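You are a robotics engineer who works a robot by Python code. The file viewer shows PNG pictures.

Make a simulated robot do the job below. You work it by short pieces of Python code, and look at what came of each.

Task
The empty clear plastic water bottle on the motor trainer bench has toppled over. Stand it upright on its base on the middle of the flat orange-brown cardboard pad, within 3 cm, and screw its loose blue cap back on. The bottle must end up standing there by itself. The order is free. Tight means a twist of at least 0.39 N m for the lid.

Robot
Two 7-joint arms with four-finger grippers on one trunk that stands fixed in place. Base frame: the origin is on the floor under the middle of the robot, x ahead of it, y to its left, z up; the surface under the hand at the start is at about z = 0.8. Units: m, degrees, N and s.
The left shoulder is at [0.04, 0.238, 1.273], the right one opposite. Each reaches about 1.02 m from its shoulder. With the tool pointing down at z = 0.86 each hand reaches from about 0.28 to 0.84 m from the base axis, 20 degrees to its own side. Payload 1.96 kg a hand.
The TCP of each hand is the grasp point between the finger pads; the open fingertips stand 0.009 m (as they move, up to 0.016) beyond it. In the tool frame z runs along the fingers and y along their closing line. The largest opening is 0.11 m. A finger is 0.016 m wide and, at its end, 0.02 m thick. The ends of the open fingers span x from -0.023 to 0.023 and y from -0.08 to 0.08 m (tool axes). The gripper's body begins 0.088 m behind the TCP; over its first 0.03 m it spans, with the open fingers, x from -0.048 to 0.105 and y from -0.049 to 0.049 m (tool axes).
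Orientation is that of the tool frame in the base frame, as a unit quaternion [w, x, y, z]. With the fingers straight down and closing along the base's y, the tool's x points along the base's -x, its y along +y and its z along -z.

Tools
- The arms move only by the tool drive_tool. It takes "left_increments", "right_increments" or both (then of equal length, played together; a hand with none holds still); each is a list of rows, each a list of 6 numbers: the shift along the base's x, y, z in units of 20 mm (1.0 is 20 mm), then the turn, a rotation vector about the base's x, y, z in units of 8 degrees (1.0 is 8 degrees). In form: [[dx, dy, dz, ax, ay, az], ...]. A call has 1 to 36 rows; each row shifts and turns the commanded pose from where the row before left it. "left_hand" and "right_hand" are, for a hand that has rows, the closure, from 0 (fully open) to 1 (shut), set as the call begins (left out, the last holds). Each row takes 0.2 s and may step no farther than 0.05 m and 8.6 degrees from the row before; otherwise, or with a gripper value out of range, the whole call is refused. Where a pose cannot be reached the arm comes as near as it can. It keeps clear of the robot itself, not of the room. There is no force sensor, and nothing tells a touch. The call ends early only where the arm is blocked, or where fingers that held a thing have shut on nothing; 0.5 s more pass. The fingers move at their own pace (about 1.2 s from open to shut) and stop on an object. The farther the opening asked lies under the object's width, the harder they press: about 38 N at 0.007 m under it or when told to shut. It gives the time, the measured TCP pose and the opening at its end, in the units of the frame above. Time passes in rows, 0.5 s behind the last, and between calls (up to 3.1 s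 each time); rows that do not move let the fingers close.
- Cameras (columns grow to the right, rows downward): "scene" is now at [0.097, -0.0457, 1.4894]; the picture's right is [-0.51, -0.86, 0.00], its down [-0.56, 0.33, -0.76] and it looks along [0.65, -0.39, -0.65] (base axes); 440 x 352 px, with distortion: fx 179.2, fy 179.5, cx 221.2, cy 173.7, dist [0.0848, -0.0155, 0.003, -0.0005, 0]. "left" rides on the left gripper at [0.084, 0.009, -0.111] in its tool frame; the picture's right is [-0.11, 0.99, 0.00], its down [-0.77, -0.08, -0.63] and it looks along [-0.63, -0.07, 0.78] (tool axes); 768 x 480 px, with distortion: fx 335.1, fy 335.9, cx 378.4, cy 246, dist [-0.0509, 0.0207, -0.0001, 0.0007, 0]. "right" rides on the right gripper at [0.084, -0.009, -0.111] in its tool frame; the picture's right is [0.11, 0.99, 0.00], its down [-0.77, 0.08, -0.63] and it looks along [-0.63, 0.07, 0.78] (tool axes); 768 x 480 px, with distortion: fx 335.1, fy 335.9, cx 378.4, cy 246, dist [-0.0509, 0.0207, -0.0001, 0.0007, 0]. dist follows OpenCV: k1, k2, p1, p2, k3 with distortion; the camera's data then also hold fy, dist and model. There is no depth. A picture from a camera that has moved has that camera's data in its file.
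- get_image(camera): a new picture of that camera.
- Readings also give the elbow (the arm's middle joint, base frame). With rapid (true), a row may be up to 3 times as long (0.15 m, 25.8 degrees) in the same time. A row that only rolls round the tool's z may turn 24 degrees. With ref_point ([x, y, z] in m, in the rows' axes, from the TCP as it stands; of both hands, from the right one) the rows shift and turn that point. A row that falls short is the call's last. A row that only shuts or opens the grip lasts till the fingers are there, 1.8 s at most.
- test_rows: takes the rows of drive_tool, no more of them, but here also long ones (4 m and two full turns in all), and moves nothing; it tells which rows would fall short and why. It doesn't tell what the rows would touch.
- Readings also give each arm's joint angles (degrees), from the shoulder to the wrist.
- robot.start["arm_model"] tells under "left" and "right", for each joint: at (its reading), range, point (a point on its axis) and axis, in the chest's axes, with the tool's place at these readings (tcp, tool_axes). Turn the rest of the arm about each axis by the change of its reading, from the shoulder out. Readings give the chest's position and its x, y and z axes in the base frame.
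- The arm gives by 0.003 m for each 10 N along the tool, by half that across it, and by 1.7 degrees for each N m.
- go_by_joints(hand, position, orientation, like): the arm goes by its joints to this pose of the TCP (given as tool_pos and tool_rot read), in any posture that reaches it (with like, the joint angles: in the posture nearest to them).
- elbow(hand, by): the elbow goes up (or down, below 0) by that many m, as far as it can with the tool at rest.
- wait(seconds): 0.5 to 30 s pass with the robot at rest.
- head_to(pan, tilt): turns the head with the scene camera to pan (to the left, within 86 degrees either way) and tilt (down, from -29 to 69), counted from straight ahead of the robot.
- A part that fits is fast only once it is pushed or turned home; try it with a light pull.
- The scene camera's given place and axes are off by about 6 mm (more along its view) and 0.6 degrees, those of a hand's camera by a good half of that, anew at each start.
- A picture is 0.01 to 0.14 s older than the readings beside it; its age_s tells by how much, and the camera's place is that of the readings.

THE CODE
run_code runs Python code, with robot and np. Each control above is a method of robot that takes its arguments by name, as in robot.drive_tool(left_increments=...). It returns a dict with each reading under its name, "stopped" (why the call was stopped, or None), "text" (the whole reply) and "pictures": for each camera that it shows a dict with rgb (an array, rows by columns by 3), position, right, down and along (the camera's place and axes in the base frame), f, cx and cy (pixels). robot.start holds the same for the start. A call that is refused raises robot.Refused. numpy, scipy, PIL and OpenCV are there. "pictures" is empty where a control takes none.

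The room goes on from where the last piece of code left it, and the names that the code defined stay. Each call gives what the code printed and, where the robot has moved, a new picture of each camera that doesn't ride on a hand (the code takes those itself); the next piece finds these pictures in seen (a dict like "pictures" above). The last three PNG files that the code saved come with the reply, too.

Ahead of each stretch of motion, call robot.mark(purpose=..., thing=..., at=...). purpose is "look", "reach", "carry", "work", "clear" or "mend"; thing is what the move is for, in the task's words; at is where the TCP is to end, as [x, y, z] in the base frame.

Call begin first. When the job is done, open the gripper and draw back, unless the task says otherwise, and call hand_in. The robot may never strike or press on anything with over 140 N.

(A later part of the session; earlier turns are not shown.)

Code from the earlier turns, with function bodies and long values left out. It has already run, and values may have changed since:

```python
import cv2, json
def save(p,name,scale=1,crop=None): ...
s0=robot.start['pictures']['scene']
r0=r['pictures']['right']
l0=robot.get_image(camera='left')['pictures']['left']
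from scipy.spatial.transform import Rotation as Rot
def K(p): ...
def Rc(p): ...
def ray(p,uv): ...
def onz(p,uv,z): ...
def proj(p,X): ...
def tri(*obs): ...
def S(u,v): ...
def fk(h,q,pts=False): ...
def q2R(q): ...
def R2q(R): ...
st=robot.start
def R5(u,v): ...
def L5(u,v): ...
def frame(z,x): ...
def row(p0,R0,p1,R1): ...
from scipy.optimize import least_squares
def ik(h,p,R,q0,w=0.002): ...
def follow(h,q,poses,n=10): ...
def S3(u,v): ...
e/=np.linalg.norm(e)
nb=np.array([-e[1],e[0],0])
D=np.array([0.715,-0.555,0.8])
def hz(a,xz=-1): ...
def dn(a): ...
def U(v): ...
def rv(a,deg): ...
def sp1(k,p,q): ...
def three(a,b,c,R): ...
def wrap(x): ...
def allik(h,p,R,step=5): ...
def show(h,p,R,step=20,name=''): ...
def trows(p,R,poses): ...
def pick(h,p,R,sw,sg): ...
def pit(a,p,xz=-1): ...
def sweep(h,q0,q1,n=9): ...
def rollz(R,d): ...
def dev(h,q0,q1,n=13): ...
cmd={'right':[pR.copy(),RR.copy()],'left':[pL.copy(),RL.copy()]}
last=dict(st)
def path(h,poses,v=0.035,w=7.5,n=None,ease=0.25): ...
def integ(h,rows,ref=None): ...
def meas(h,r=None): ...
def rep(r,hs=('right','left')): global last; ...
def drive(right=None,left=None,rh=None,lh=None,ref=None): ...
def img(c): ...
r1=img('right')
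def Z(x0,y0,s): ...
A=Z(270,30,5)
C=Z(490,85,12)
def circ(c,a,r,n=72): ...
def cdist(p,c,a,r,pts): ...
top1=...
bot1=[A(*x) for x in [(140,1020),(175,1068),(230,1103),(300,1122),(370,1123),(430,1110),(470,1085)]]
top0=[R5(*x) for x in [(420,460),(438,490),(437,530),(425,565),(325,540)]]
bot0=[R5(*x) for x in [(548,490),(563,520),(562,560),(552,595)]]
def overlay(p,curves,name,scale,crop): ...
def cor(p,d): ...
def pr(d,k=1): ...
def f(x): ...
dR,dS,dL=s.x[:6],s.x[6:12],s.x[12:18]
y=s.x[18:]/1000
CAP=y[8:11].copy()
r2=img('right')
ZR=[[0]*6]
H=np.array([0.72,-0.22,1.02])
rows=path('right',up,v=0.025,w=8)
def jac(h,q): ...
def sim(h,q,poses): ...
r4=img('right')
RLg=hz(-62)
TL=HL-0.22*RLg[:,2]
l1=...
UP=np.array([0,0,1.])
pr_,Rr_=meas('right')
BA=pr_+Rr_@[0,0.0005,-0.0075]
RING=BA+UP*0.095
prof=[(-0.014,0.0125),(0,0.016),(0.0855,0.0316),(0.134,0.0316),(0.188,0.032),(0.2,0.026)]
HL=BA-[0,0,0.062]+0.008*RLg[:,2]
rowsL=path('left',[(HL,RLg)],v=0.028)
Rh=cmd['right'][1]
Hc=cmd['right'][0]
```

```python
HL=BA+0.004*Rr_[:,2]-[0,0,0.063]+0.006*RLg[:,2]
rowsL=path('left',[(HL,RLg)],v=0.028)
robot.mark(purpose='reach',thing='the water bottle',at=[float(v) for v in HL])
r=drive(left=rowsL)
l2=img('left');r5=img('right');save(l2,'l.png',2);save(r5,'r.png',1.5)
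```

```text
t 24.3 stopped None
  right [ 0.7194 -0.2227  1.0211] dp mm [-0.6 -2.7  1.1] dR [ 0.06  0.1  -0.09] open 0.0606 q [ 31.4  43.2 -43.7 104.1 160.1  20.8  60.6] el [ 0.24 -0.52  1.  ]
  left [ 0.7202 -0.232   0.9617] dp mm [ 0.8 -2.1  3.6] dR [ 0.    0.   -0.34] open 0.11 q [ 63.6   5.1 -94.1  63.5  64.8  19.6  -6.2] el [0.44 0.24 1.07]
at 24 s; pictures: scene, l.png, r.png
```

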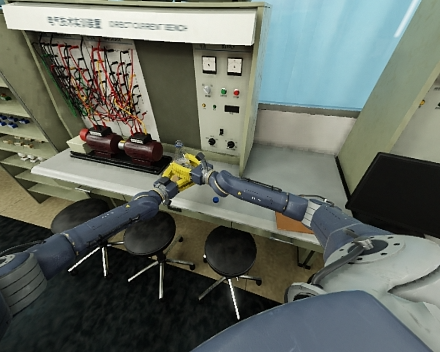

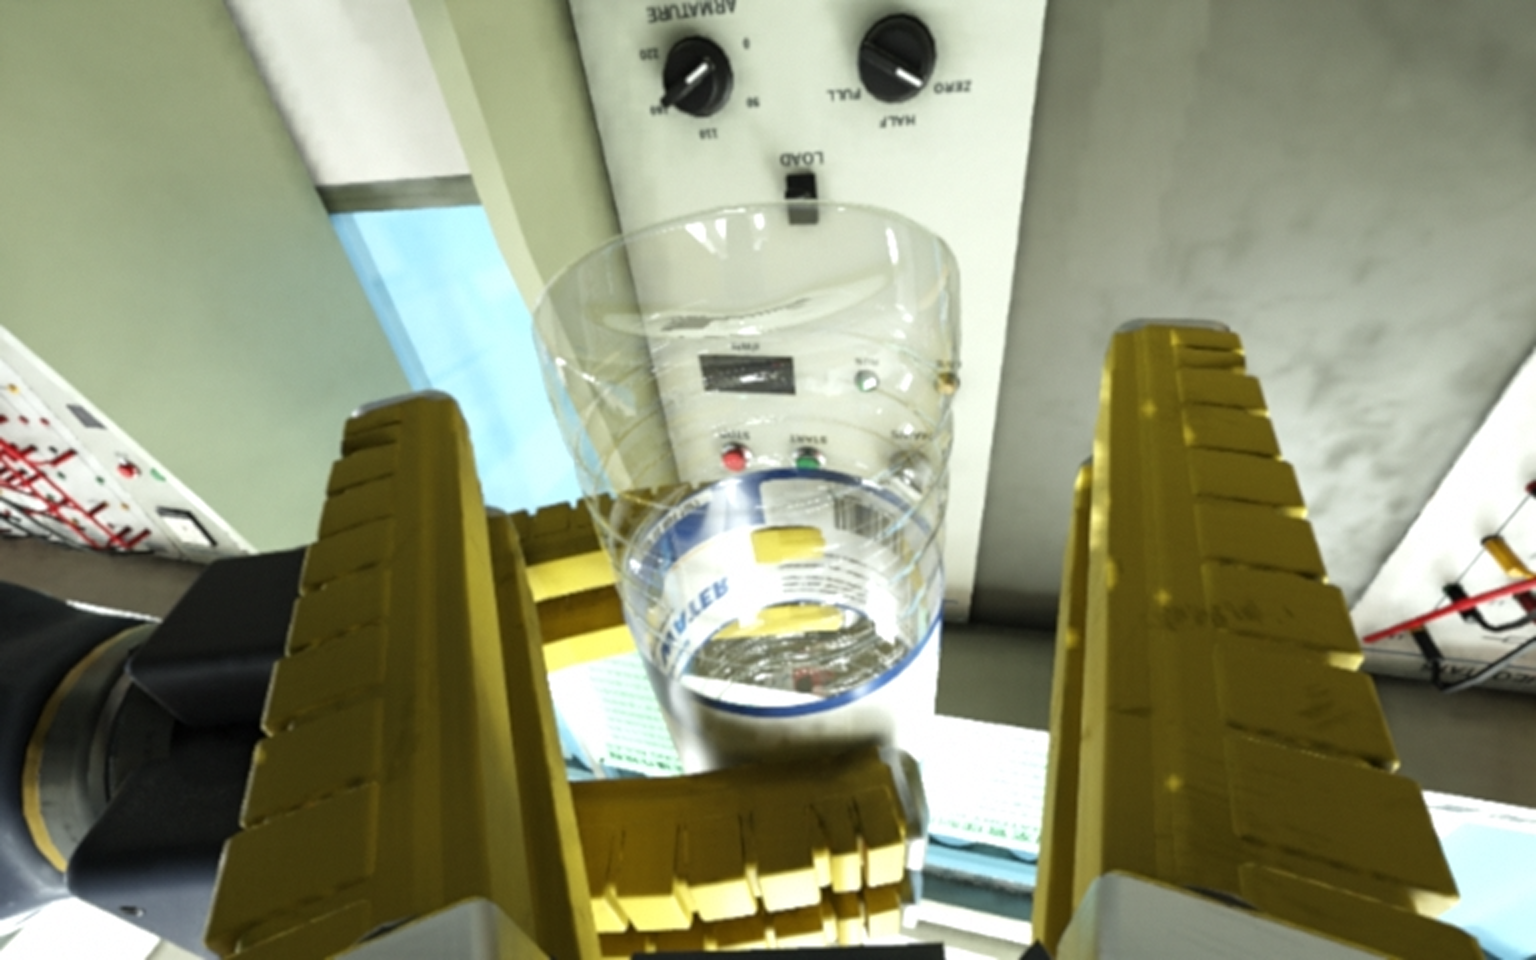

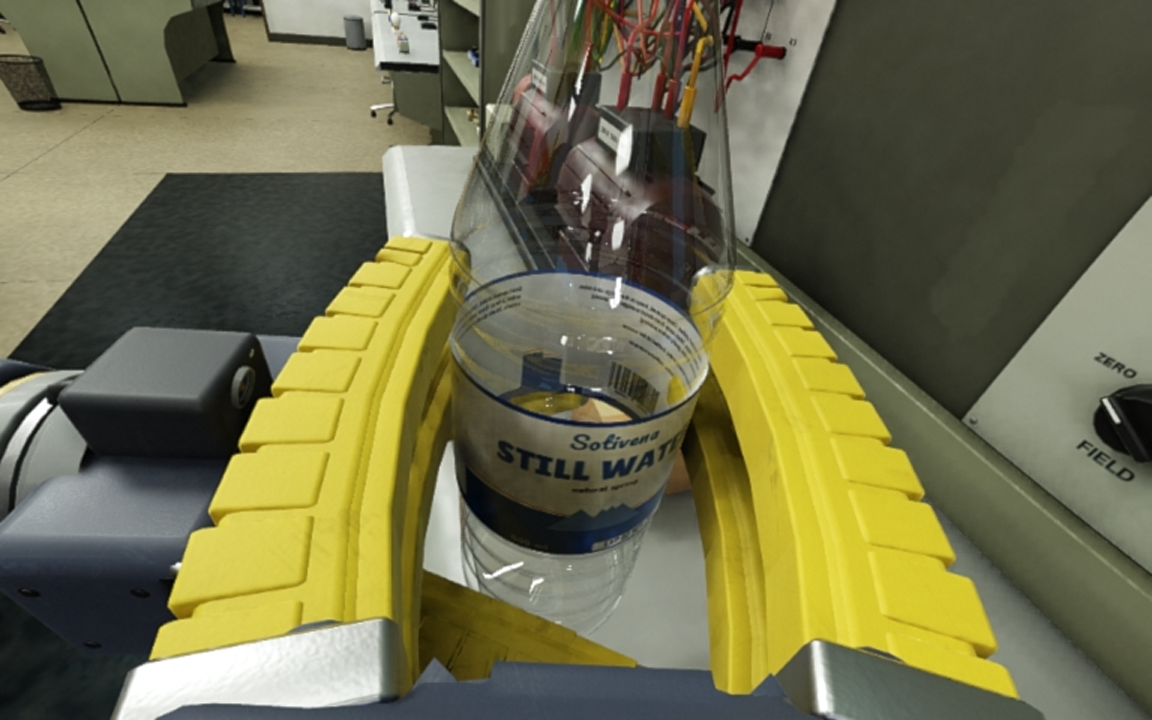

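```python
T2=Z(0,0,2)
def intool(p,h,r=None):
    pp,R=meas(h,r);q=dict(p);q['position']=R.T@(p['position']-pp)
    for k in('right','down','along'): q[k]=R.T@p[k]
    return q
l2t=intool(l2,'left');print(l2t['position'])
def onx(p,uv,x,i=0):
    d=ray(p,uv);o=p['position'];return o+d*(x-o[i])/d[i]
for uv in [(345,422),(1243,335),(455,398),(1118,330),(330,465),(1260,377),(490,902),(1105,875)]: print(uv,onx(l2t,T2(*uv),0.023))
lb=[T2(*u) for u in [(620,590),(632,540),(670,503),(720,478),(790,466),(860,476),(915,508),(941,560),(938,610),(905,660),(850,692),(780,707),(710,698),(660,670)]]
def f(x): return cdist(l2t,x[:3],[1,0,0],0.0316,lb)
s=least_squares(f,[-0.02,0,-0.006],x_scale=0.01);print(s.x,s.fun.round(1))
def f(x): return cdist(l2t,x[:3],[1,x[3],x[4]],0.0316,lb)
s2=least_squares(f,[-0.02,0,-0.006,0,0],x_scale=0.01);print(s2.x,s2.fun.round(1))
c=s.x;EX=np.array([1.,0,0])
overlay(l2t,[circ(c+EX*d,EX,r) for d,r in [(0,0.0316),(-0.0487,0.0316),(0.056,0.032),(0.066,0.027)]],'a.png',4,(240,80,520,400))
```

```text
[ 0.0821  0.0078 -0.1122]
(345, 422) [ 0.023  -0.0762 -0.0077]
(1243, 335) [ 0.023   0.0863 -0.0071]
(455, 398) [ 0.023  -0.0561 -0.0029]
(1118, 330) [ 0.023   0.0673 -0.0013]
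(330, 465) [ 0.023  -0.0718 -0.0218]
(1260, 377) [ 0.023   0.0813 -0.0208]
(490, 902) [ 0.023  -0.0213 -0.0909]
(1105, 875) [ 0.023   0.0294 -0.091 ]
[-0.0111  0.0022 -0.0195] [-1.1  1.3  0.5  0.1 -0.1  0.2  0.4 -1.3 -0.4  0.9  0.5  0.6  0.2 -1.2]
[-0.0118  0.0022 -0.0188  0.0143 -0.0174] [-0.5  1.2 -0.1 -0.6 -0.6  0.2  1.  -0.6 -0.3  0.4 -0.1  0.2  0.3 -0.5]
at 24 s; pictures: a.png
```

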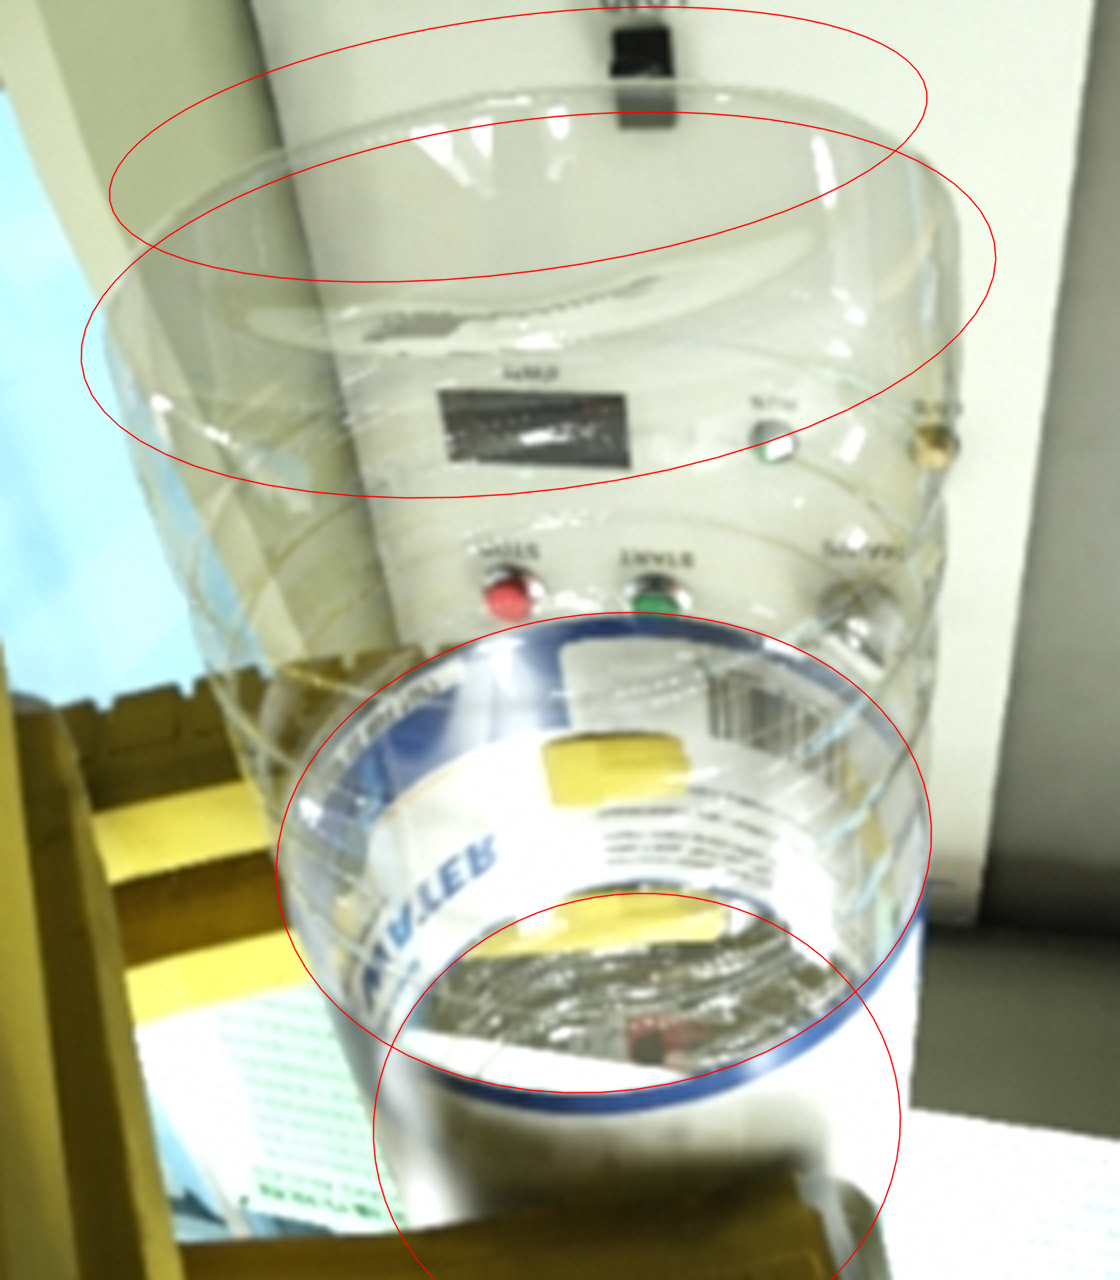

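```python
g=robot.get_image(camera='left');print(g['text'])
sh=-0.0025*RLg[:,1]
robot.mark(purpose='reach',thing='the water bottle',at=[float(v) for v in HL+sh])
r=drive(left=[list(sh/0.04)+[0,0,0]]*2+ZR*4,lh=0.51)
l3=img('left');r6=img('right');save(l3,'l.png',2);save(r6,'r.png',1.5)
```

```text
taken
t 25.6 stopped None
  right [ 0.7176 -0.2211  1.0196] dp mm [-2.4 -1.1 -0.4] dR [ 0.2   0.21 -0.43] open 0.0613 q [ 31.3  43.1 -43.6 104.3 160.   21.2  60.5] el [ 0.24 -0.52  1.  ]
  left [ 0.7178 -0.2323  0.9595] dp mm [ 0.6 -1.2  1.4] dR [0.08 0.14 0.02] open 0.0605 q [ 62.8   5.  -93.2  63.7  65.3  18.8  -7.1] el [0.43 0.25 1.07]
at 26 s; pictures: scene, l.png, r.png
```

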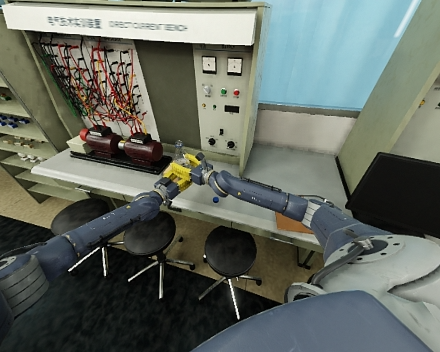

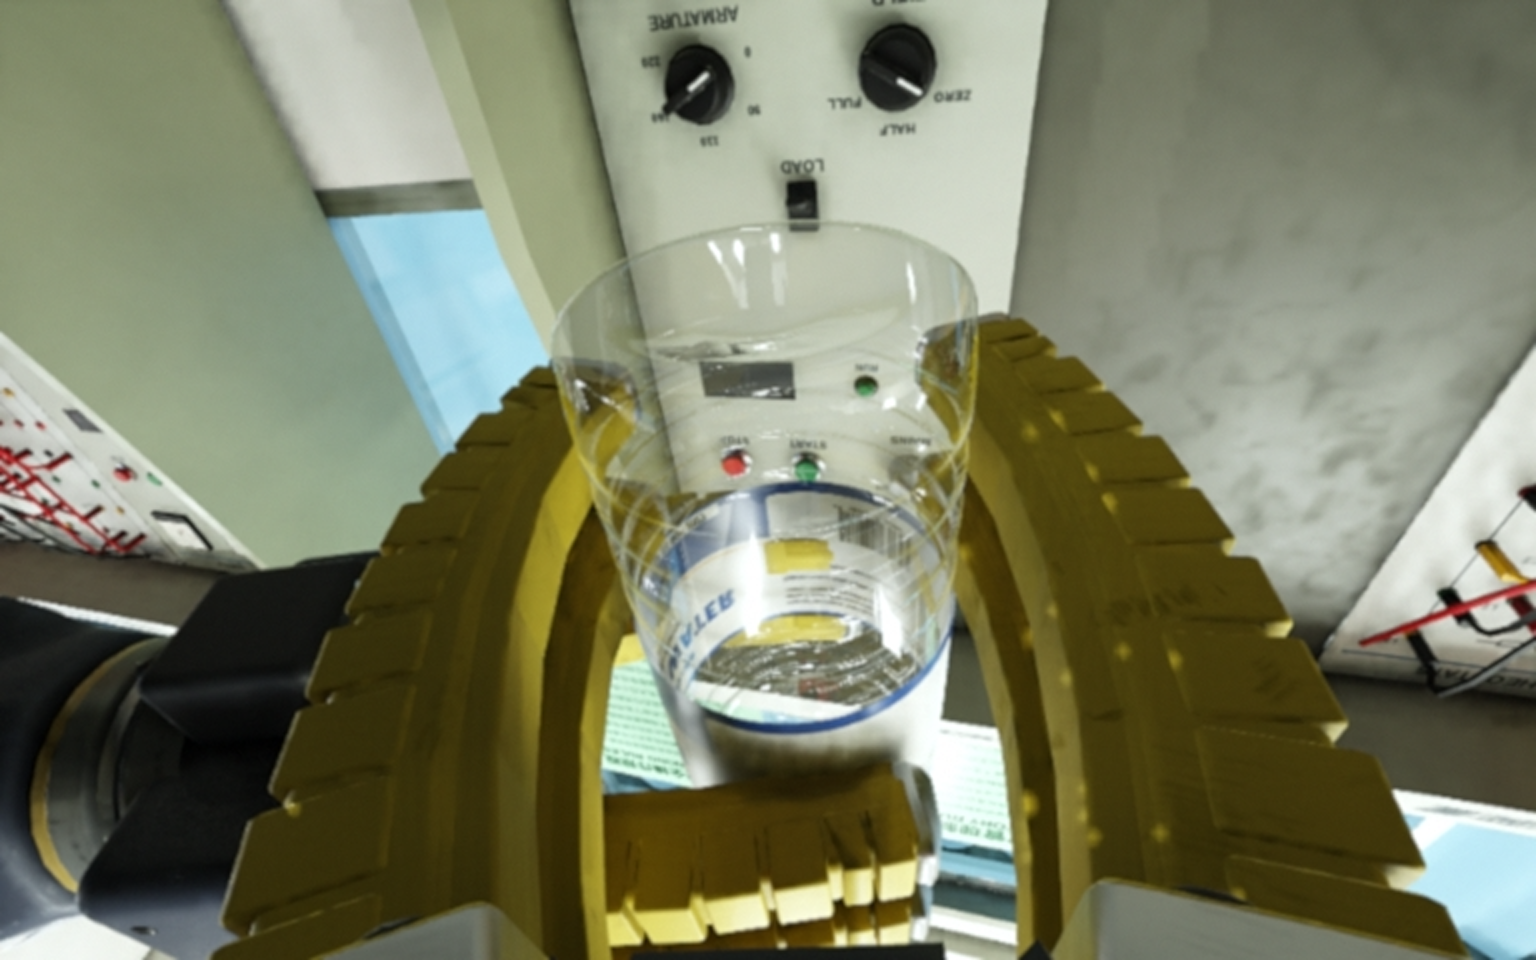

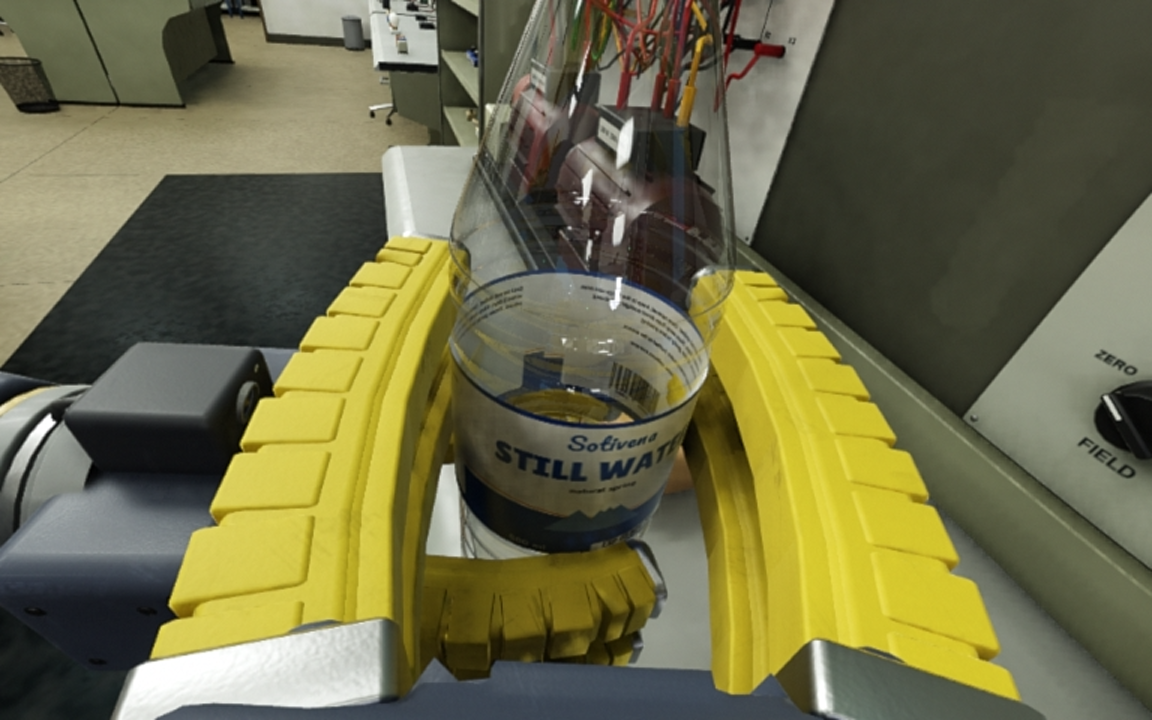

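```python
def boxpts(xr,yr,zr,n=4): return np.array([[x,y,z] for x in np.linspace(*xr,n) for y in np.linspace(*yr,n) for z in np.linspace(*zr,n)])
GP=np.vstack([boxpts((-.023,.023),(-.07,.07),(-.088,.016)),boxpts((-.055,.035),(-.049,.049),(-.15,-.088)),boxpts((.06,.112),(-.035,.02),(-.14,-.088)),boxpts((-.04,.04),(-.04,.04),(-.28,-.15))])
def clear(poses):
    o=[]
    for p,R in poses:
        X=p+GP@R.T;dz=np.maximum(0,np.maximum(0.915-X[:,2],X[:,2]-1.13));rr=np.interp(X[:,2],[1.05,1.11],[0.032,0.016])
        o.append([np.hypot(np.maximum(0,np.linalg.norm(X[:,:2]-BA[:2],axis=1)-rr),dz).min(),X[:,2].min(),((X-D)@nb).min()])
    return np.array(o)
BK=Hc-0.10*Rh[:,2]+[0,0,0.03];RBK=pit(30,-5,1)
rows1=path('right',[(Hc-0.05*Rh[:,2]+[0,0,0.012],Rh),(BK,RBK)],v=0.025)
keep=cmd['right'];cmd['right']=[BK,RBK]
PC=np.array([CAP[0]-0.003,CAP[1]-0.003,0.875])
cands={}
for nm,vias in dict(a=[([0.60,-0.30,1.03],rollz(pit(48,12,1),-35)),([0.60,-0.33,0.97],rollz(pit(48,50,1),-110))],b=[([0.60,-0.30,1.03],rollz(pit(55,5,1),-25)),([0.60,-0.33,0.97],rollz(pit(58,50,1),-110))],c=[([0.60,-0.32,0.99],rollz(pit(55,35,1),-85))]).items():
    rw=path('right',vias+[(PC,dn(225))],w=8.3);cands[nm]=rw
    tail=trows(PC,dn(225),[([0.621,-0.337,0.82],dn(225)),([0.627,-0.33,1.12],dn(330)),(H+[0,0,0.12],dn(50)),(H+[0,0,0.12],dn(-100)),(H+[0,0,0.12],dn(-250))])
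    ps=integ('right',rw);coarse=trows(BK,RBK,ps[1::2]+[ps[-1]])
    print(nm,len(rw),clear(ps).min(0),robot.test_rows(right_increments=rows1+coarse+tail)['text'])
cmd['right']=keep
```

```text
a 27 [0.0446 0.859  0.1469] every row is in reach
b 27 [0.0447 0.859  0.1171] every row is in reach
c 27 [0.0432 0.859  0.1166] every row is in reach
at 26 s; pictures: scene
```

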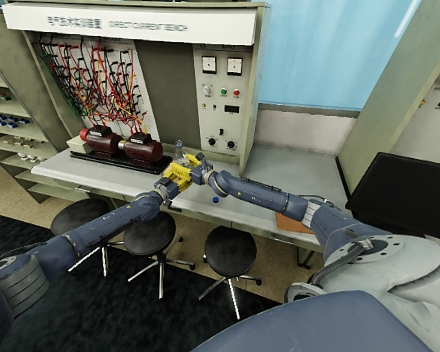

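```python
robot.mark(purpose='clear',thing='the water bottle',at=[float(v) for v in BK])
r=drive(right=ZR,rh=0.15)
r=drive(right=rows1)
r7=img('right');l4=img('left');save(r7,'r.png',2);save(l4,'l.png',2)
```

```text
t 26.6 stopped None
  right [ 0.7187 -0.2215  1.0195] dp mm [-1.3 -1.5 -0.5] dR [0.2  0.21 0.24] open 0.0935 q [ 31.6  43.3 -43.9 103.9 160.5  20.4  60.8] el [ 0.24 -0.52  1.  ]
  left [ 0.716  -0.2304  0.9582] dp mm [-1.2  0.7  0.1] dR [ 0.    0.   -0.12] open 0.0605 q [ 63.    5.1 -93.5  63.8  65.   19.2  -6.8] el [0.43 0.25 1.07]
t 28.5 stopped None
  right [ 0.6281 -0.2628  1.0483] dp mm [-1.3 -0.5 -1.7] dR [0.06 0.4  0.03] open 0.0935 q [ 19.3  53.9 -35.7 115.7 140.7  13.3  86.4] el [ 0.16 -0.58  1.02]
  left [ 0.716  -0.2304  0.9583] dp mm [-1.2  0.7  0.2] dR [ 0.    0.   -0.21] open 0.0605 q [ 63.    5.1 -93.5  63.8  65.   19.2  -6.8] el [0.43 0.25 1.07]
at 28 s; pictures: scene, r.png, l.png
```

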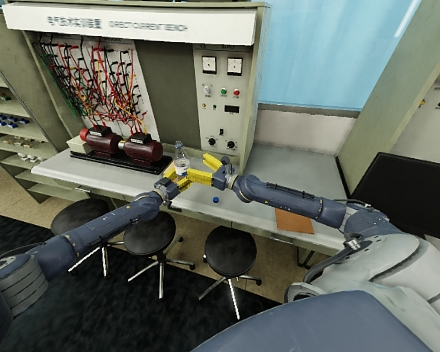

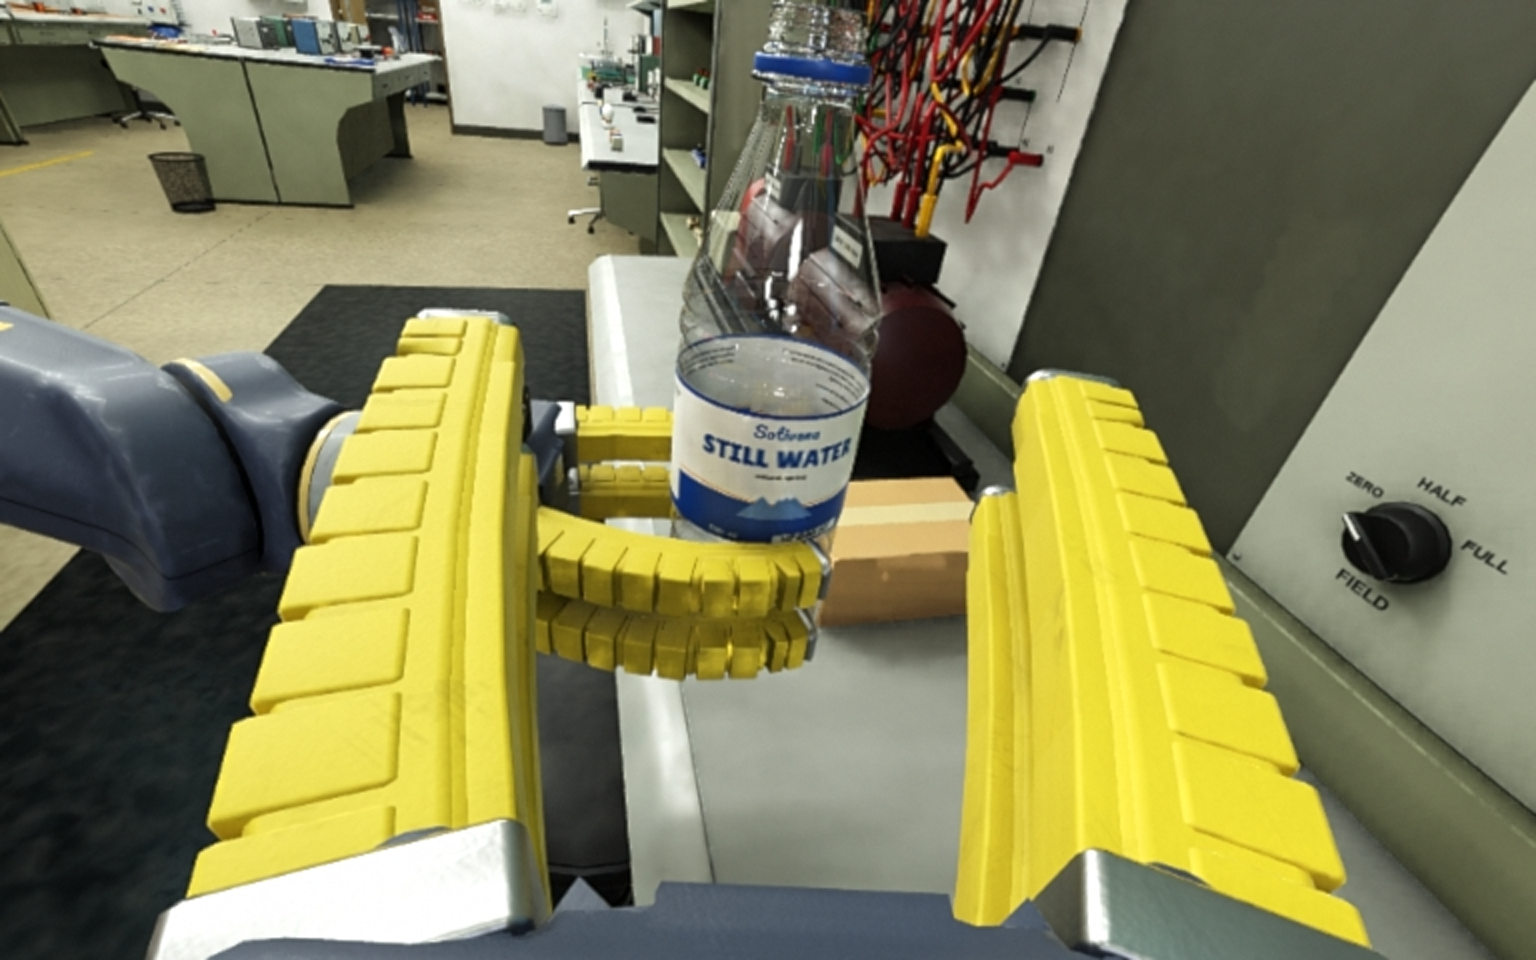

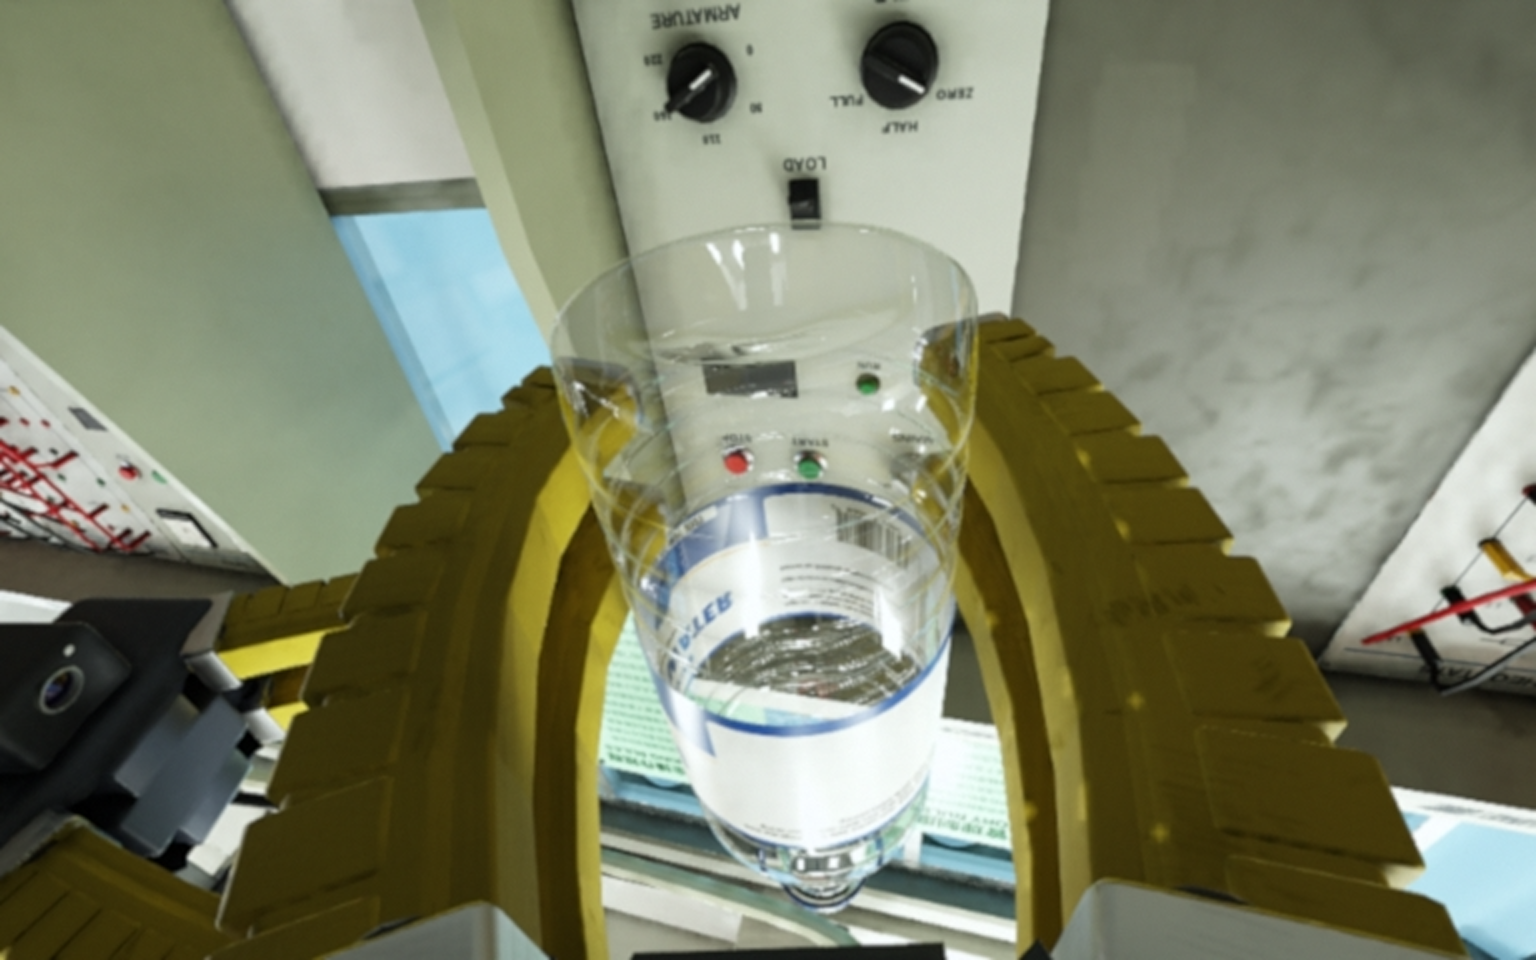

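```python
s2=seen['scene']; st7=dict(last)
rw=path('right',[([0.60,-0.30,1.03],rollz(pit(48,12,1),-35)),([0.60,-0.33,0.97],rollz(pit(48,50,1),-110)),(PC,dn(225))],w=8.3)
t=robot.test_rows(right_increments=rw+tail)['text'];print(len(rw),t)
if t=='every row is in reach':
    robot.mark(purpose='reach',thing='the blue cap',at=[float(v) for v in PC])
    r=drive(right=rw,rh=0.55);print(r['text'])
    r8=img('right');st8=dict(last);save(r8,'r.png',2)
```

```text
27 every row is in reach
t 34.2 stopped None
  right [ 0.6182 -0.3419  0.873 ] dp mm [ 0.5 -1.5 -2. ] dR [ 0.11  0.04 -0.08] open 0.0509 q [  66.8   47.1  -79.2   88.6  105.4 -100.2   26.9] el [ 0.34 -0.54  1.15]
  left [ 0.7162 -0.2306  0.9584] dp mm [-1.   0.5  0.3] dR [-0.04 -0.07 -0.16] open 0.0605 q [ 62.9   5.1 -93.5  63.8  65.   19.1  -6.9] el [0.43 0.24 1.07]
t: 34.2
left_tool_pos: [0.7162, -0.2306, 0.9584]
left_tool_rot: [0.606, 0.365, 0.605, -0.365]
left_opening: 0.0605
left_joint angles: [62.9, 5.1, -93.5, 63.8, 65.0, 19.1, -6.9]
left_elbow: [0.434, 0.2446, 1.0696]
right_tool_pos: [0.6182, -0.3419, 0.873]
right_tool_rot: [0.0, -0.382, 0.924, 0.001]
right_opening: 0.0509
right_joint angles: [66.8, 47.1, -79.2, 88.6, 105.4, -100.2, 26.9]
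right_elbow: [0.3388, -0.5426, 1.1547]
right joints allow a turn about the tool's z of: [150.0, -200.0]
chest position: [0.0003, -0.001, 1.2735]
chest axes: [[1.0, 0.0, -0.0001], [0.0, 1.0, 0.0], [0.0001, 0.0, 1.0]]
head pan, tilt: [-30.7, 40.6]
at 34 s; pictures: scene, r.png
```

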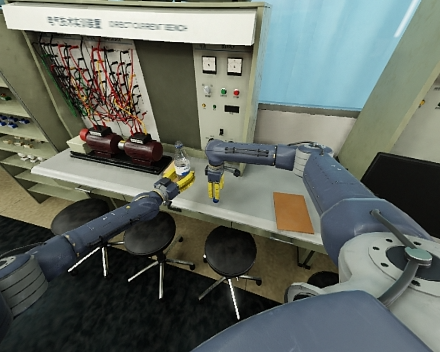

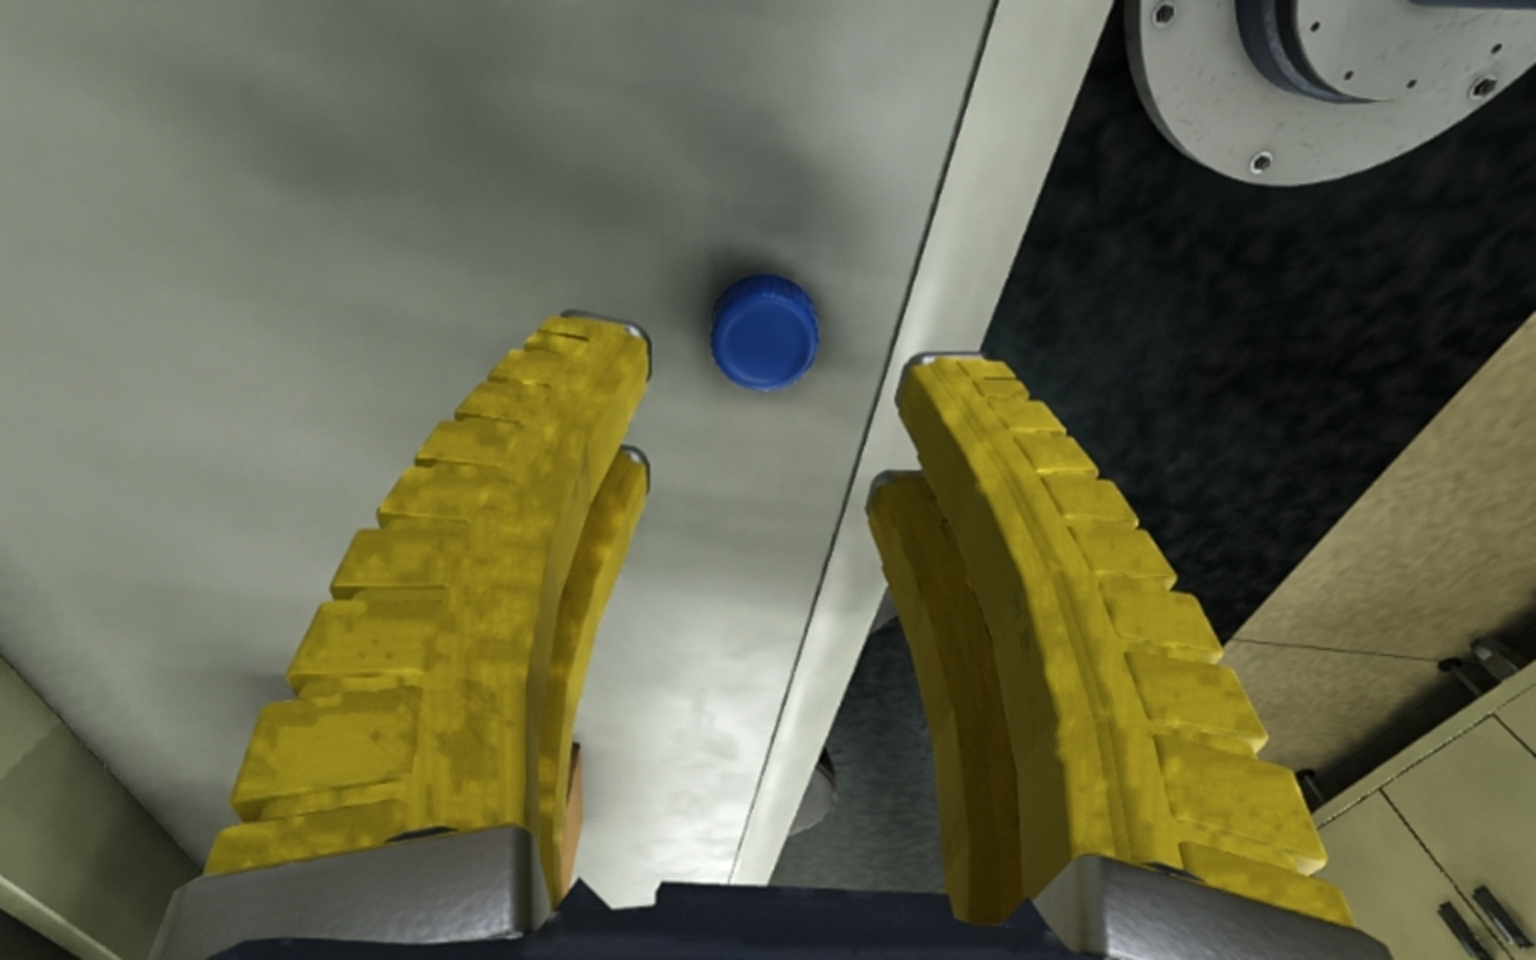

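```python
s3=seen['scene']
def avg(c,n=4):
    ps=[img(c) for _ in range(n)];p=dict(ps[-1]);p['rgb']=np.mean([q['rgb'] for q in ps],axis=0).round().astype(np.uint8);return p
r8=avg('right');s3=avg('scene')
t=intool(r8,'right');print(t['position'],t['right'],t['down'],t['along'])
t=intool(r0,'right',st);print(t['position'],t['right'],t['down'],t['along'])
t=intool(r7,'right',st7);print(t['position'],t['right'],t['down'],t['along'])
save(r8,'a.png',6,(260,120,520,280));save(s3,'b.png',8,(250,175,335,250))
```

```text
[ 0.0821 -0.0087 -0.1127] [0.106  0.9943 0.002 ] [-0.7732  0.0838 -0.6286] [-0.6252  0.065   0.7777]
[ 0.0837 -0.009  -0.11  ] [0.1058 0.9944 0.0014] [-0.7729  0.083  -0.6291] [-0.6257  0.0655  0.7773]
[ 0.0847 -0.0086 -0.1108] [0.1068 0.9943 0.    ] [-0.7715  0.0828 -0.6307] [-0.6272  0.0673  0.776 ]
at 34 s; pictures: a.png, b.png
```

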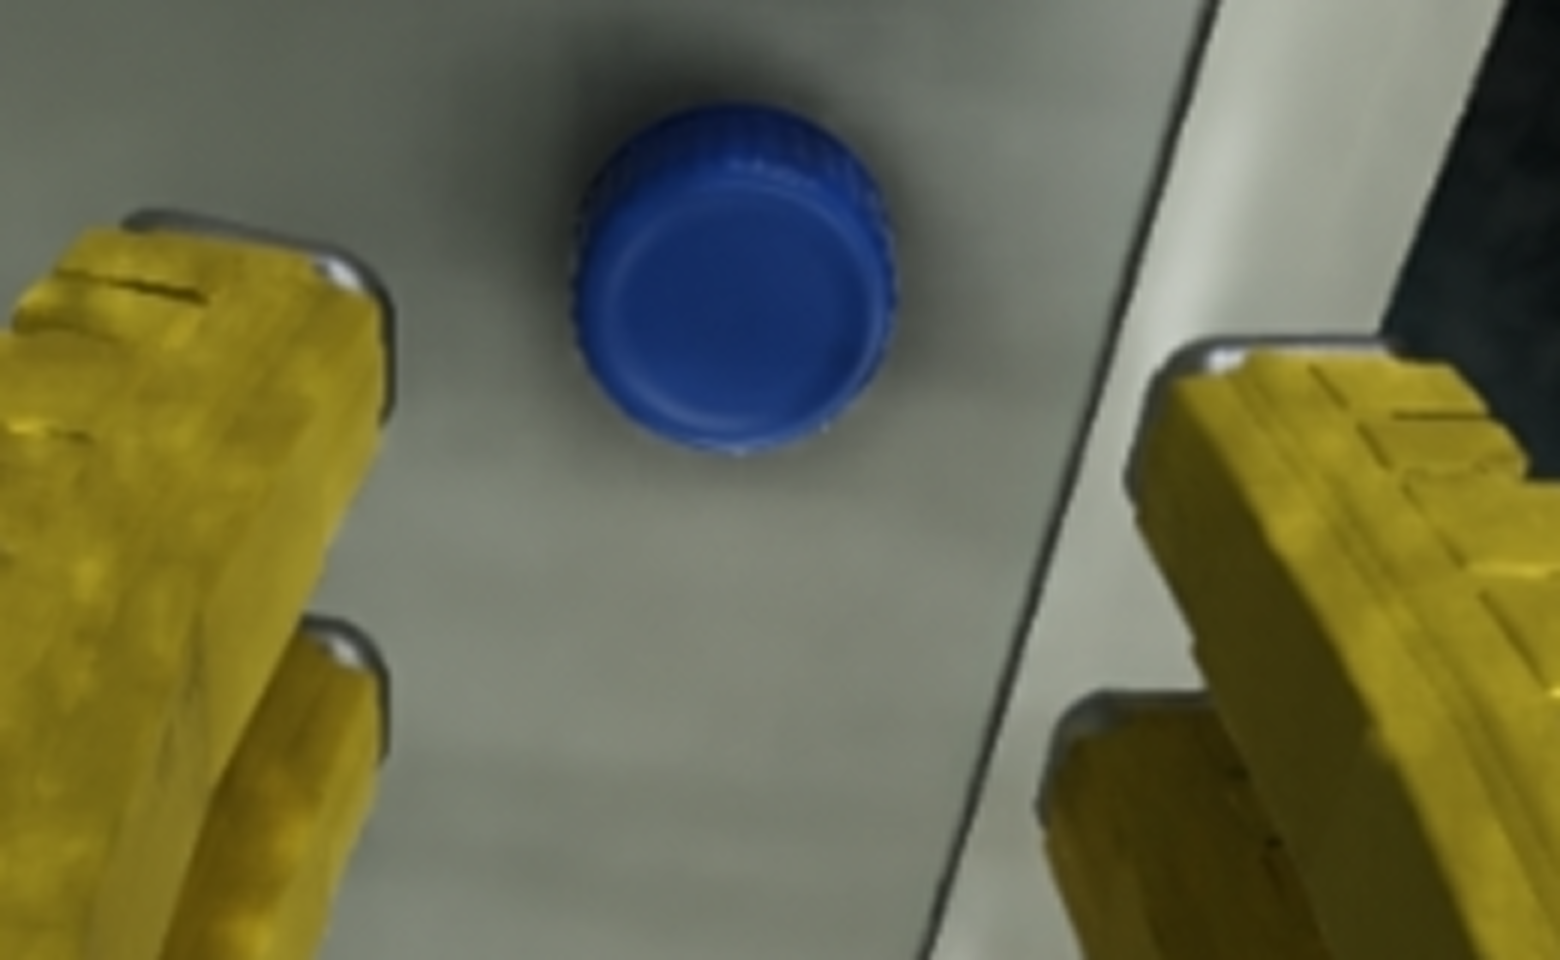

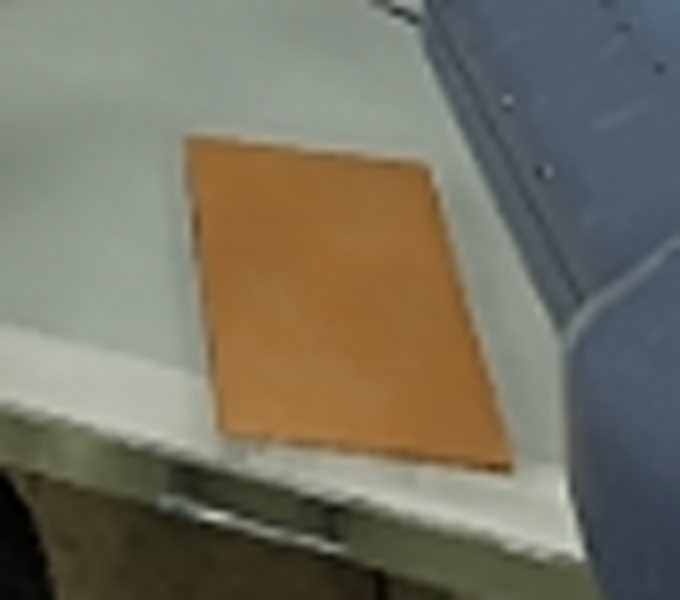

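```python
CT={}
for h,p,pos in (('right',r0,[0.084,-0.009,-0.1106]),('left',l0,[0.084,0.009,-0.1106])):
    t=intool(p,h,st);t['position']=np.array(pos);CT[h]={k:v for k,v in t.items() if k!='rgb'}
def tcp(p,h):
    R=Rc(p)@Rc(CT[h]).T;return p['position']-R@CT[h]['position'],R
print(tcp(r8,'right'),cmd['right'][0])
def blue(p,box,thr=None):
    im=cv2.resize(p['rgb'][box[1]:box[3],box[0]:box[2]].astype(np.float32),None,fx=8,fy=8,interpolation=cv2.INTER_CUBIC)
    b=(im[...,2]-im[...,0])/(im[...,2]+im[...,0]+10);m=(b>(thr or 0.24)).astype(np.uint8)
    c=max(cv2.findContours(m,cv2.RETR_EXTERNAL,cv2.CHAIN_APPROX_NONE)[0],key=cv2.contourArea)[:,0]
    return (c+.5)/8-.5+box[:2]
NS=np.array([[np.cos(t),np.sin(t)] for t in np.radians(np.arange(0,360,30))])
sil={'r0':(blue(r0,(515,88,550,122))@NS.T).max(0),'r1':(blue(r1,(485,65,545,125))@NS.T).max(0),'r8':(blue(r8,(345,128,420,205))@NS.T).max(0)}
def capmodel(c,r,h,a=UP): return np.vstack([circ(c,a,r,60),circ(c+a*(h-0.0012),a,r,60),circ(c+a*h,a,r-0.0012,60)])
def seam(p,u0,u1,n=8):
    from scipy.ndimage import map_coordinates
    g=p['rgb'].astype(float).mean(2);u0=np.array(u0,float);u1=np.array(u1,float);t=U(u1-u0);nn=np.array([-t[1],t[0]]);out=[]
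    for s in np.linspace(0,1,n):
        c=u0+(u1-u0)*s;k=np.arange(-6,6,.1);P=c+k[:,None,None]*nn+np.arange(-6,7)[None,:,None]*t
        v=map_coordinates(g,[P[...,1],P[...,0]],order=3,mode='nearest').mean(1);out.append(c+nn*k[v.argmin()])
    return np.array(out)
sm={'r0':seam(r0,(440,8),(755,243)),'r1':seam(r1,(640,12),(285,412)),'r8':seam(r8,(494,12),(376,400))}
PIC=dict(r0=r0,r1=r1,r2=r2,r8=r8)
for k in sm: print(k,[round((onz(cor(PIC[k],dR),u,0.801)-D)@nb,4) for u in sm[k]])
A6=Z(260,120,6)
ct=cor(CT['right'],dR)
for a_,b_,xx in [(A6(205,298),A6(1395,415),.023),(A6(60,272),A6(1490,413),.023),(A6(340,272),A6(1222,360),.022),(A6(342,650),A6(1098,718),-.008),(T2(420,688),T2(1127,652),.023),(T2(522,828),T2(1085,855),.024),(A6(395,370),A6(1133,440),.015),(A6(388,725),A6(1043,785),-.015)]:
    print(onx(ct,a_,xx),onx(ct,b_,xx))
```

```text
(array([ 0.6193, -0.3405,  0.875 ]), array([[-0.7079, -0.7063, -0.0006],
       [-0.7063,  0.7079,  0.0009],
       [-0.0002,  0.0011, -1.    ]])) [ 0.6177 -0.3404  0.875 ]
r0 [np.float64(0.2647), np.float64(0.2629), np.float64(0.2607), np.float64(0.2571), np.float64(0.2521), np.float64(0.228), np.float64(0.2319), np.float64(0.2095)]
r1 [np.float64(0.2626), np.float64(0.2616), np.float64(0.2605), np.float64(0.2591), np.float64(0.2572), np.float64(0.2547), np.float64(0.2515), np.float64(0.2467)]
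r8 [np.float64(0.263), np.float64(0.2624), np.float64(0.2616), np.float64(0.2608), np.float64(0.2596), np.float64(0.2582), np.float64(0.2564), np.float64(0.2538)]
[ 0.023  -0.0351  0.0034] [0.023  0.0397 0.0033]
[ 0.023  -0.0443  0.005 ] [0.023  0.0465 0.005 ]
[ 0.022  -0.0279  0.0106] [0.022  0.0301 0.0105]
[-0.008  -0.028   0.0105] [-0.008   0.0285  0.0102]
[ 0.023  -0.0364 -0.0715] [ 0.023   0.0397 -0.0608]
[ 0.024  -0.023  -0.0845] [ 0.024   0.025  -0.0845]
[ 0.015  -0.0244  0.0112] [0.015  0.0259 0.0113]
[-0.015  -0.0246  0.0109] [-0.015   0.0258  0.0104]
at 34 s; pictures: none, as the robot has not moved
```

```python
sm['r0']=seam(r0,(440,8),(755,227))
print([round((onz(cor(r0,dR),u,0.801)-D)@nb,4) for u in sm['r0']])
A4=Z(280,130,4)
top2=[A4(*u) for u in [(85,437),(140,497),(220,548),(320,585),(420,603),(520,603),(620,583),(700,541),(750,480),(745,365),(680,300),(600,252),(510,217),(320,198),(230,214),(150,255)]]
bot2=[A4(*u) for u in [(110,830),(160,885),(230,930),(300,955),(400,963),(480,950),(560,912),(620,850)]]
def wob(p,d):
    q=dict(p);q['position']=p['position']+np.array(d[:3])/1000;R=Rot.from_rotvec(np.radians(d[3:])).as_matrix()
    for k in('right','down','along'): q[k]=R@p[k]
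    return q
def fing(d):
    ct=cor(CT['right'],d);o=[];zs=[]
    for a_,b_,xx in [(A6(395,370),A6(1133,440),.015),(A6(388,725),A6(1043,785),-.015),(A6(340,272),A6(1222,360),.022),(A6(342,650),A6(1102,716),-.008),(T2(522,828),T2(1085,855),.024)]:
        P,Q=onx(ct,a_,xx),onx(ct,b_,xx);o+=[(P[1]+Q[1])/2/0.0004,(P[2]-Q[2])/0.0007];zs.append((P[2]+Q[2])/2)
    return o+[(zs[2]-zs[3])/0.001,(zs[2]-0.0135)/0.002]
def f(x):
    W=x[40:].reshape(4,6)
    a0,a1,a2,a8=[wob(cor(PIC[k],x[:6]),w) for k,w in zip(('r0','r1','r2','r8'),W)];sc,lc=cor(s0,x[6:12]),cor(l0,x[12:18]);y=x[18:40]/1000
    rg=y[0:3];a=np.array([np.cos(y[3]),np.sin(y[3]),0]);cap=y[8:11];b1=y[11:14];b2=y[14:17];cr,chh,sa,so=y[17:21]
    o=[pr(x[:6]),pr(x[6:12],2),pr(x[12:18]),(W/[.6,.6,.6,.08,.08,.08]).ravel()]
    for p,tp,bt in ((a1,top1,bot1),(a0,top0,bot0),(a2,top2,bot2)): o+=[cdist(p,rg+a*y[4],a,y[6],tp)/1,cdist(p,rg+a*y[5],a,y[6],bt)/1]
    for p,X,uv,sg in [(a1,rg,A(477,222),.8),(a0,rg,C(247,1140),.6),(sc,rg,S(510,302),.4),(a1,rg-a*y[7],A(500,112),.8),(a0,rg-a*y[7],C(150,1120),.6),
        (sc,cap+UP*chh/2,S(515,418),.4),(a1,b1,(316,302),.7),(a0,b1,R5(697,655),.7),(lc,b1,L5(152,388),.5),(sc,b1,S(283,279),.5),
        (a1,b2,(287,346),.7),(a0,b2,R5(850,745),.7),(lc,b2,L5(362,466),.5),(sc,b2,S(200,260),.5)]: o.append((proj(p,X)[0]-uv)/sg)
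    o.append([(b1[2]-b2[2])/0.0003,(rg[2]-y[6]-cap[2])/0.0007,y[21]]);o.append(fing(x[:6]))
    for k,p in (('r0',a0),('r1',a1),('r8',a8)):
        o.append(((proj(p,capmodel(cap,cr,chh))@NS.T).max(0)-sil[k])/0.6)
        P0=D+nb*so;P0[2]=cap[2];n=U(np.cross(P0-p['position'],e+nb*sa));o.append([ray(p,u)@n*335/1.0 for u in sm[k]])
    return np.concatenate(o)
x0=np.r_[dR,dS,dL,1000*np.r_[y[:10],0.801,y[11:17],0.015,0.012,-0.02,0.263,0],np.zeros(24)]
s=least_squares(f,x0,loss='soft_l1',f_scale=2);print(s.x[:18].reshape(3,6),s.x[18:40]/1000,s.x[40:].reshape(4,6),s.fun[-75:].round(1))
sd=np.sqrt(np.diag(np.linalg.pinv(s.jac.T@s.jac)));print('sd',sd[:6].round(2),sd[18:39].round(2))
BAx=s.x.copy()
```

```text
[np.float64(0.2647), np.float64(0.2629), np.float64(0.2607), np.float64(0.2583), np.float64(0.2559), np.float64(0.2534), np.float64(0.2501), np.float64(0.2463)]
[[-1.7052  0.4153  4.7279  0.1864 -0.0737 -0.0131]
 [ 3.7481  0.0527 -3.8302  0.072   0.5441  0.2572]
 [-0.6041 -0.0868 -0.5837 -0.0657 -0.2144  0.1295]] [ 0.7253 -0.3923  0.8302  1.0132  0.0857  0.1355  0.0319  0.0139  0.6218
 -0.3381  0.7985  0.8349 -0.2217  0.8573  0.8966 -0.1644  0.8572  0.0151
  0.0124 -0.025   0.2622  0.    ] [[ 0.2103 -0.025   0.16    0.0023 -0.0388 -0.0355]
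 [ 0.1954 -0.1066  0.0951 -0.0044 -0.0218 -0.0052]
 [-0.593   0.1967 -0.137  -0.0365  0.0443  0.0142]
 [ 0.2237 -0.0079 -0.1748 -0.0013 -0.0132  0.0114]] [ 0.2 -0.2  0.   0.1 -0.1 -0.3  0.8  1.   0.2 -0.7  0.   0.4  0.  -0.
 -0.5  0.9  0.5  0.3  0.4  0.3  0.3  0.2  0.   0.5  0.5 -0.   1.   0.1
  0.   0.1  0.2  0.  -0.1 -0.1 -0.1  0.4 -0.1 -0.2  0.5 -0.7 -0.5  0.6
  0.9  0.  -0.3 -0.4  0.6  0.1  0.1  0.  -0.1 -0.  -0.  -0.1 -0.2 -0.1
  0.2 -0.3  0.1 -0.9 -0.5  0.3  0.1 -0.5 -0.2 -0.  -0.8 -0.2 -0.2 -0.1
 -0.   0.1  0.2  0.2  0.1]
sd [0.34 1.09 1.92 0.14 0.12 0.13] [0.71 0.88 2.18 4.25 0.59 0.81 0.26 0.64 0.59 0.75 2.24 1.45 1.75 2.63
 1.7  1.92 2.62 0.17 0.95 3.3  0.79]
at 34 s; pictures: none, as the robot has not moved
```

```python
dR,dS,dL=BAx[:6],BAx[6:12],BAx[12:18];CAP=BAx[26:29]/1000
GC=np.array([CAP[0]-0.0005,CAP[1],0.8165])
rows=path('right',[(GC+[0,0,0.02],dn(225)),(GC,dn(225))],v=0.015)
robot.mark(purpose='reach',thing='the blue cap',at=[float(v) for v in GC])
r=drive(right=rows)
```

```text
t 36.7 stopped None
  right [ 0.6228 -0.3395  0.8157] dp mm [ 1.5 -1.4 -0.8] dR [ 0.04 -0.11 -0.18] open 0.0413 q [ 61.8  44.5 -78.8  83.5  99.6 -94.6  22.5] el [ 0.34 -0.52  1.12]
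  left [ 0.716  -0.2304  0.9583] dp mm [-1.2  0.7  0.2] dR [0.   0.   0.02] open 0.0605 q [ 62.9   5.1 -93.5  63.8  65.   19.2  -6.8] el [0.43 0.24 1.07]
at 37 s; pictures: scene
```

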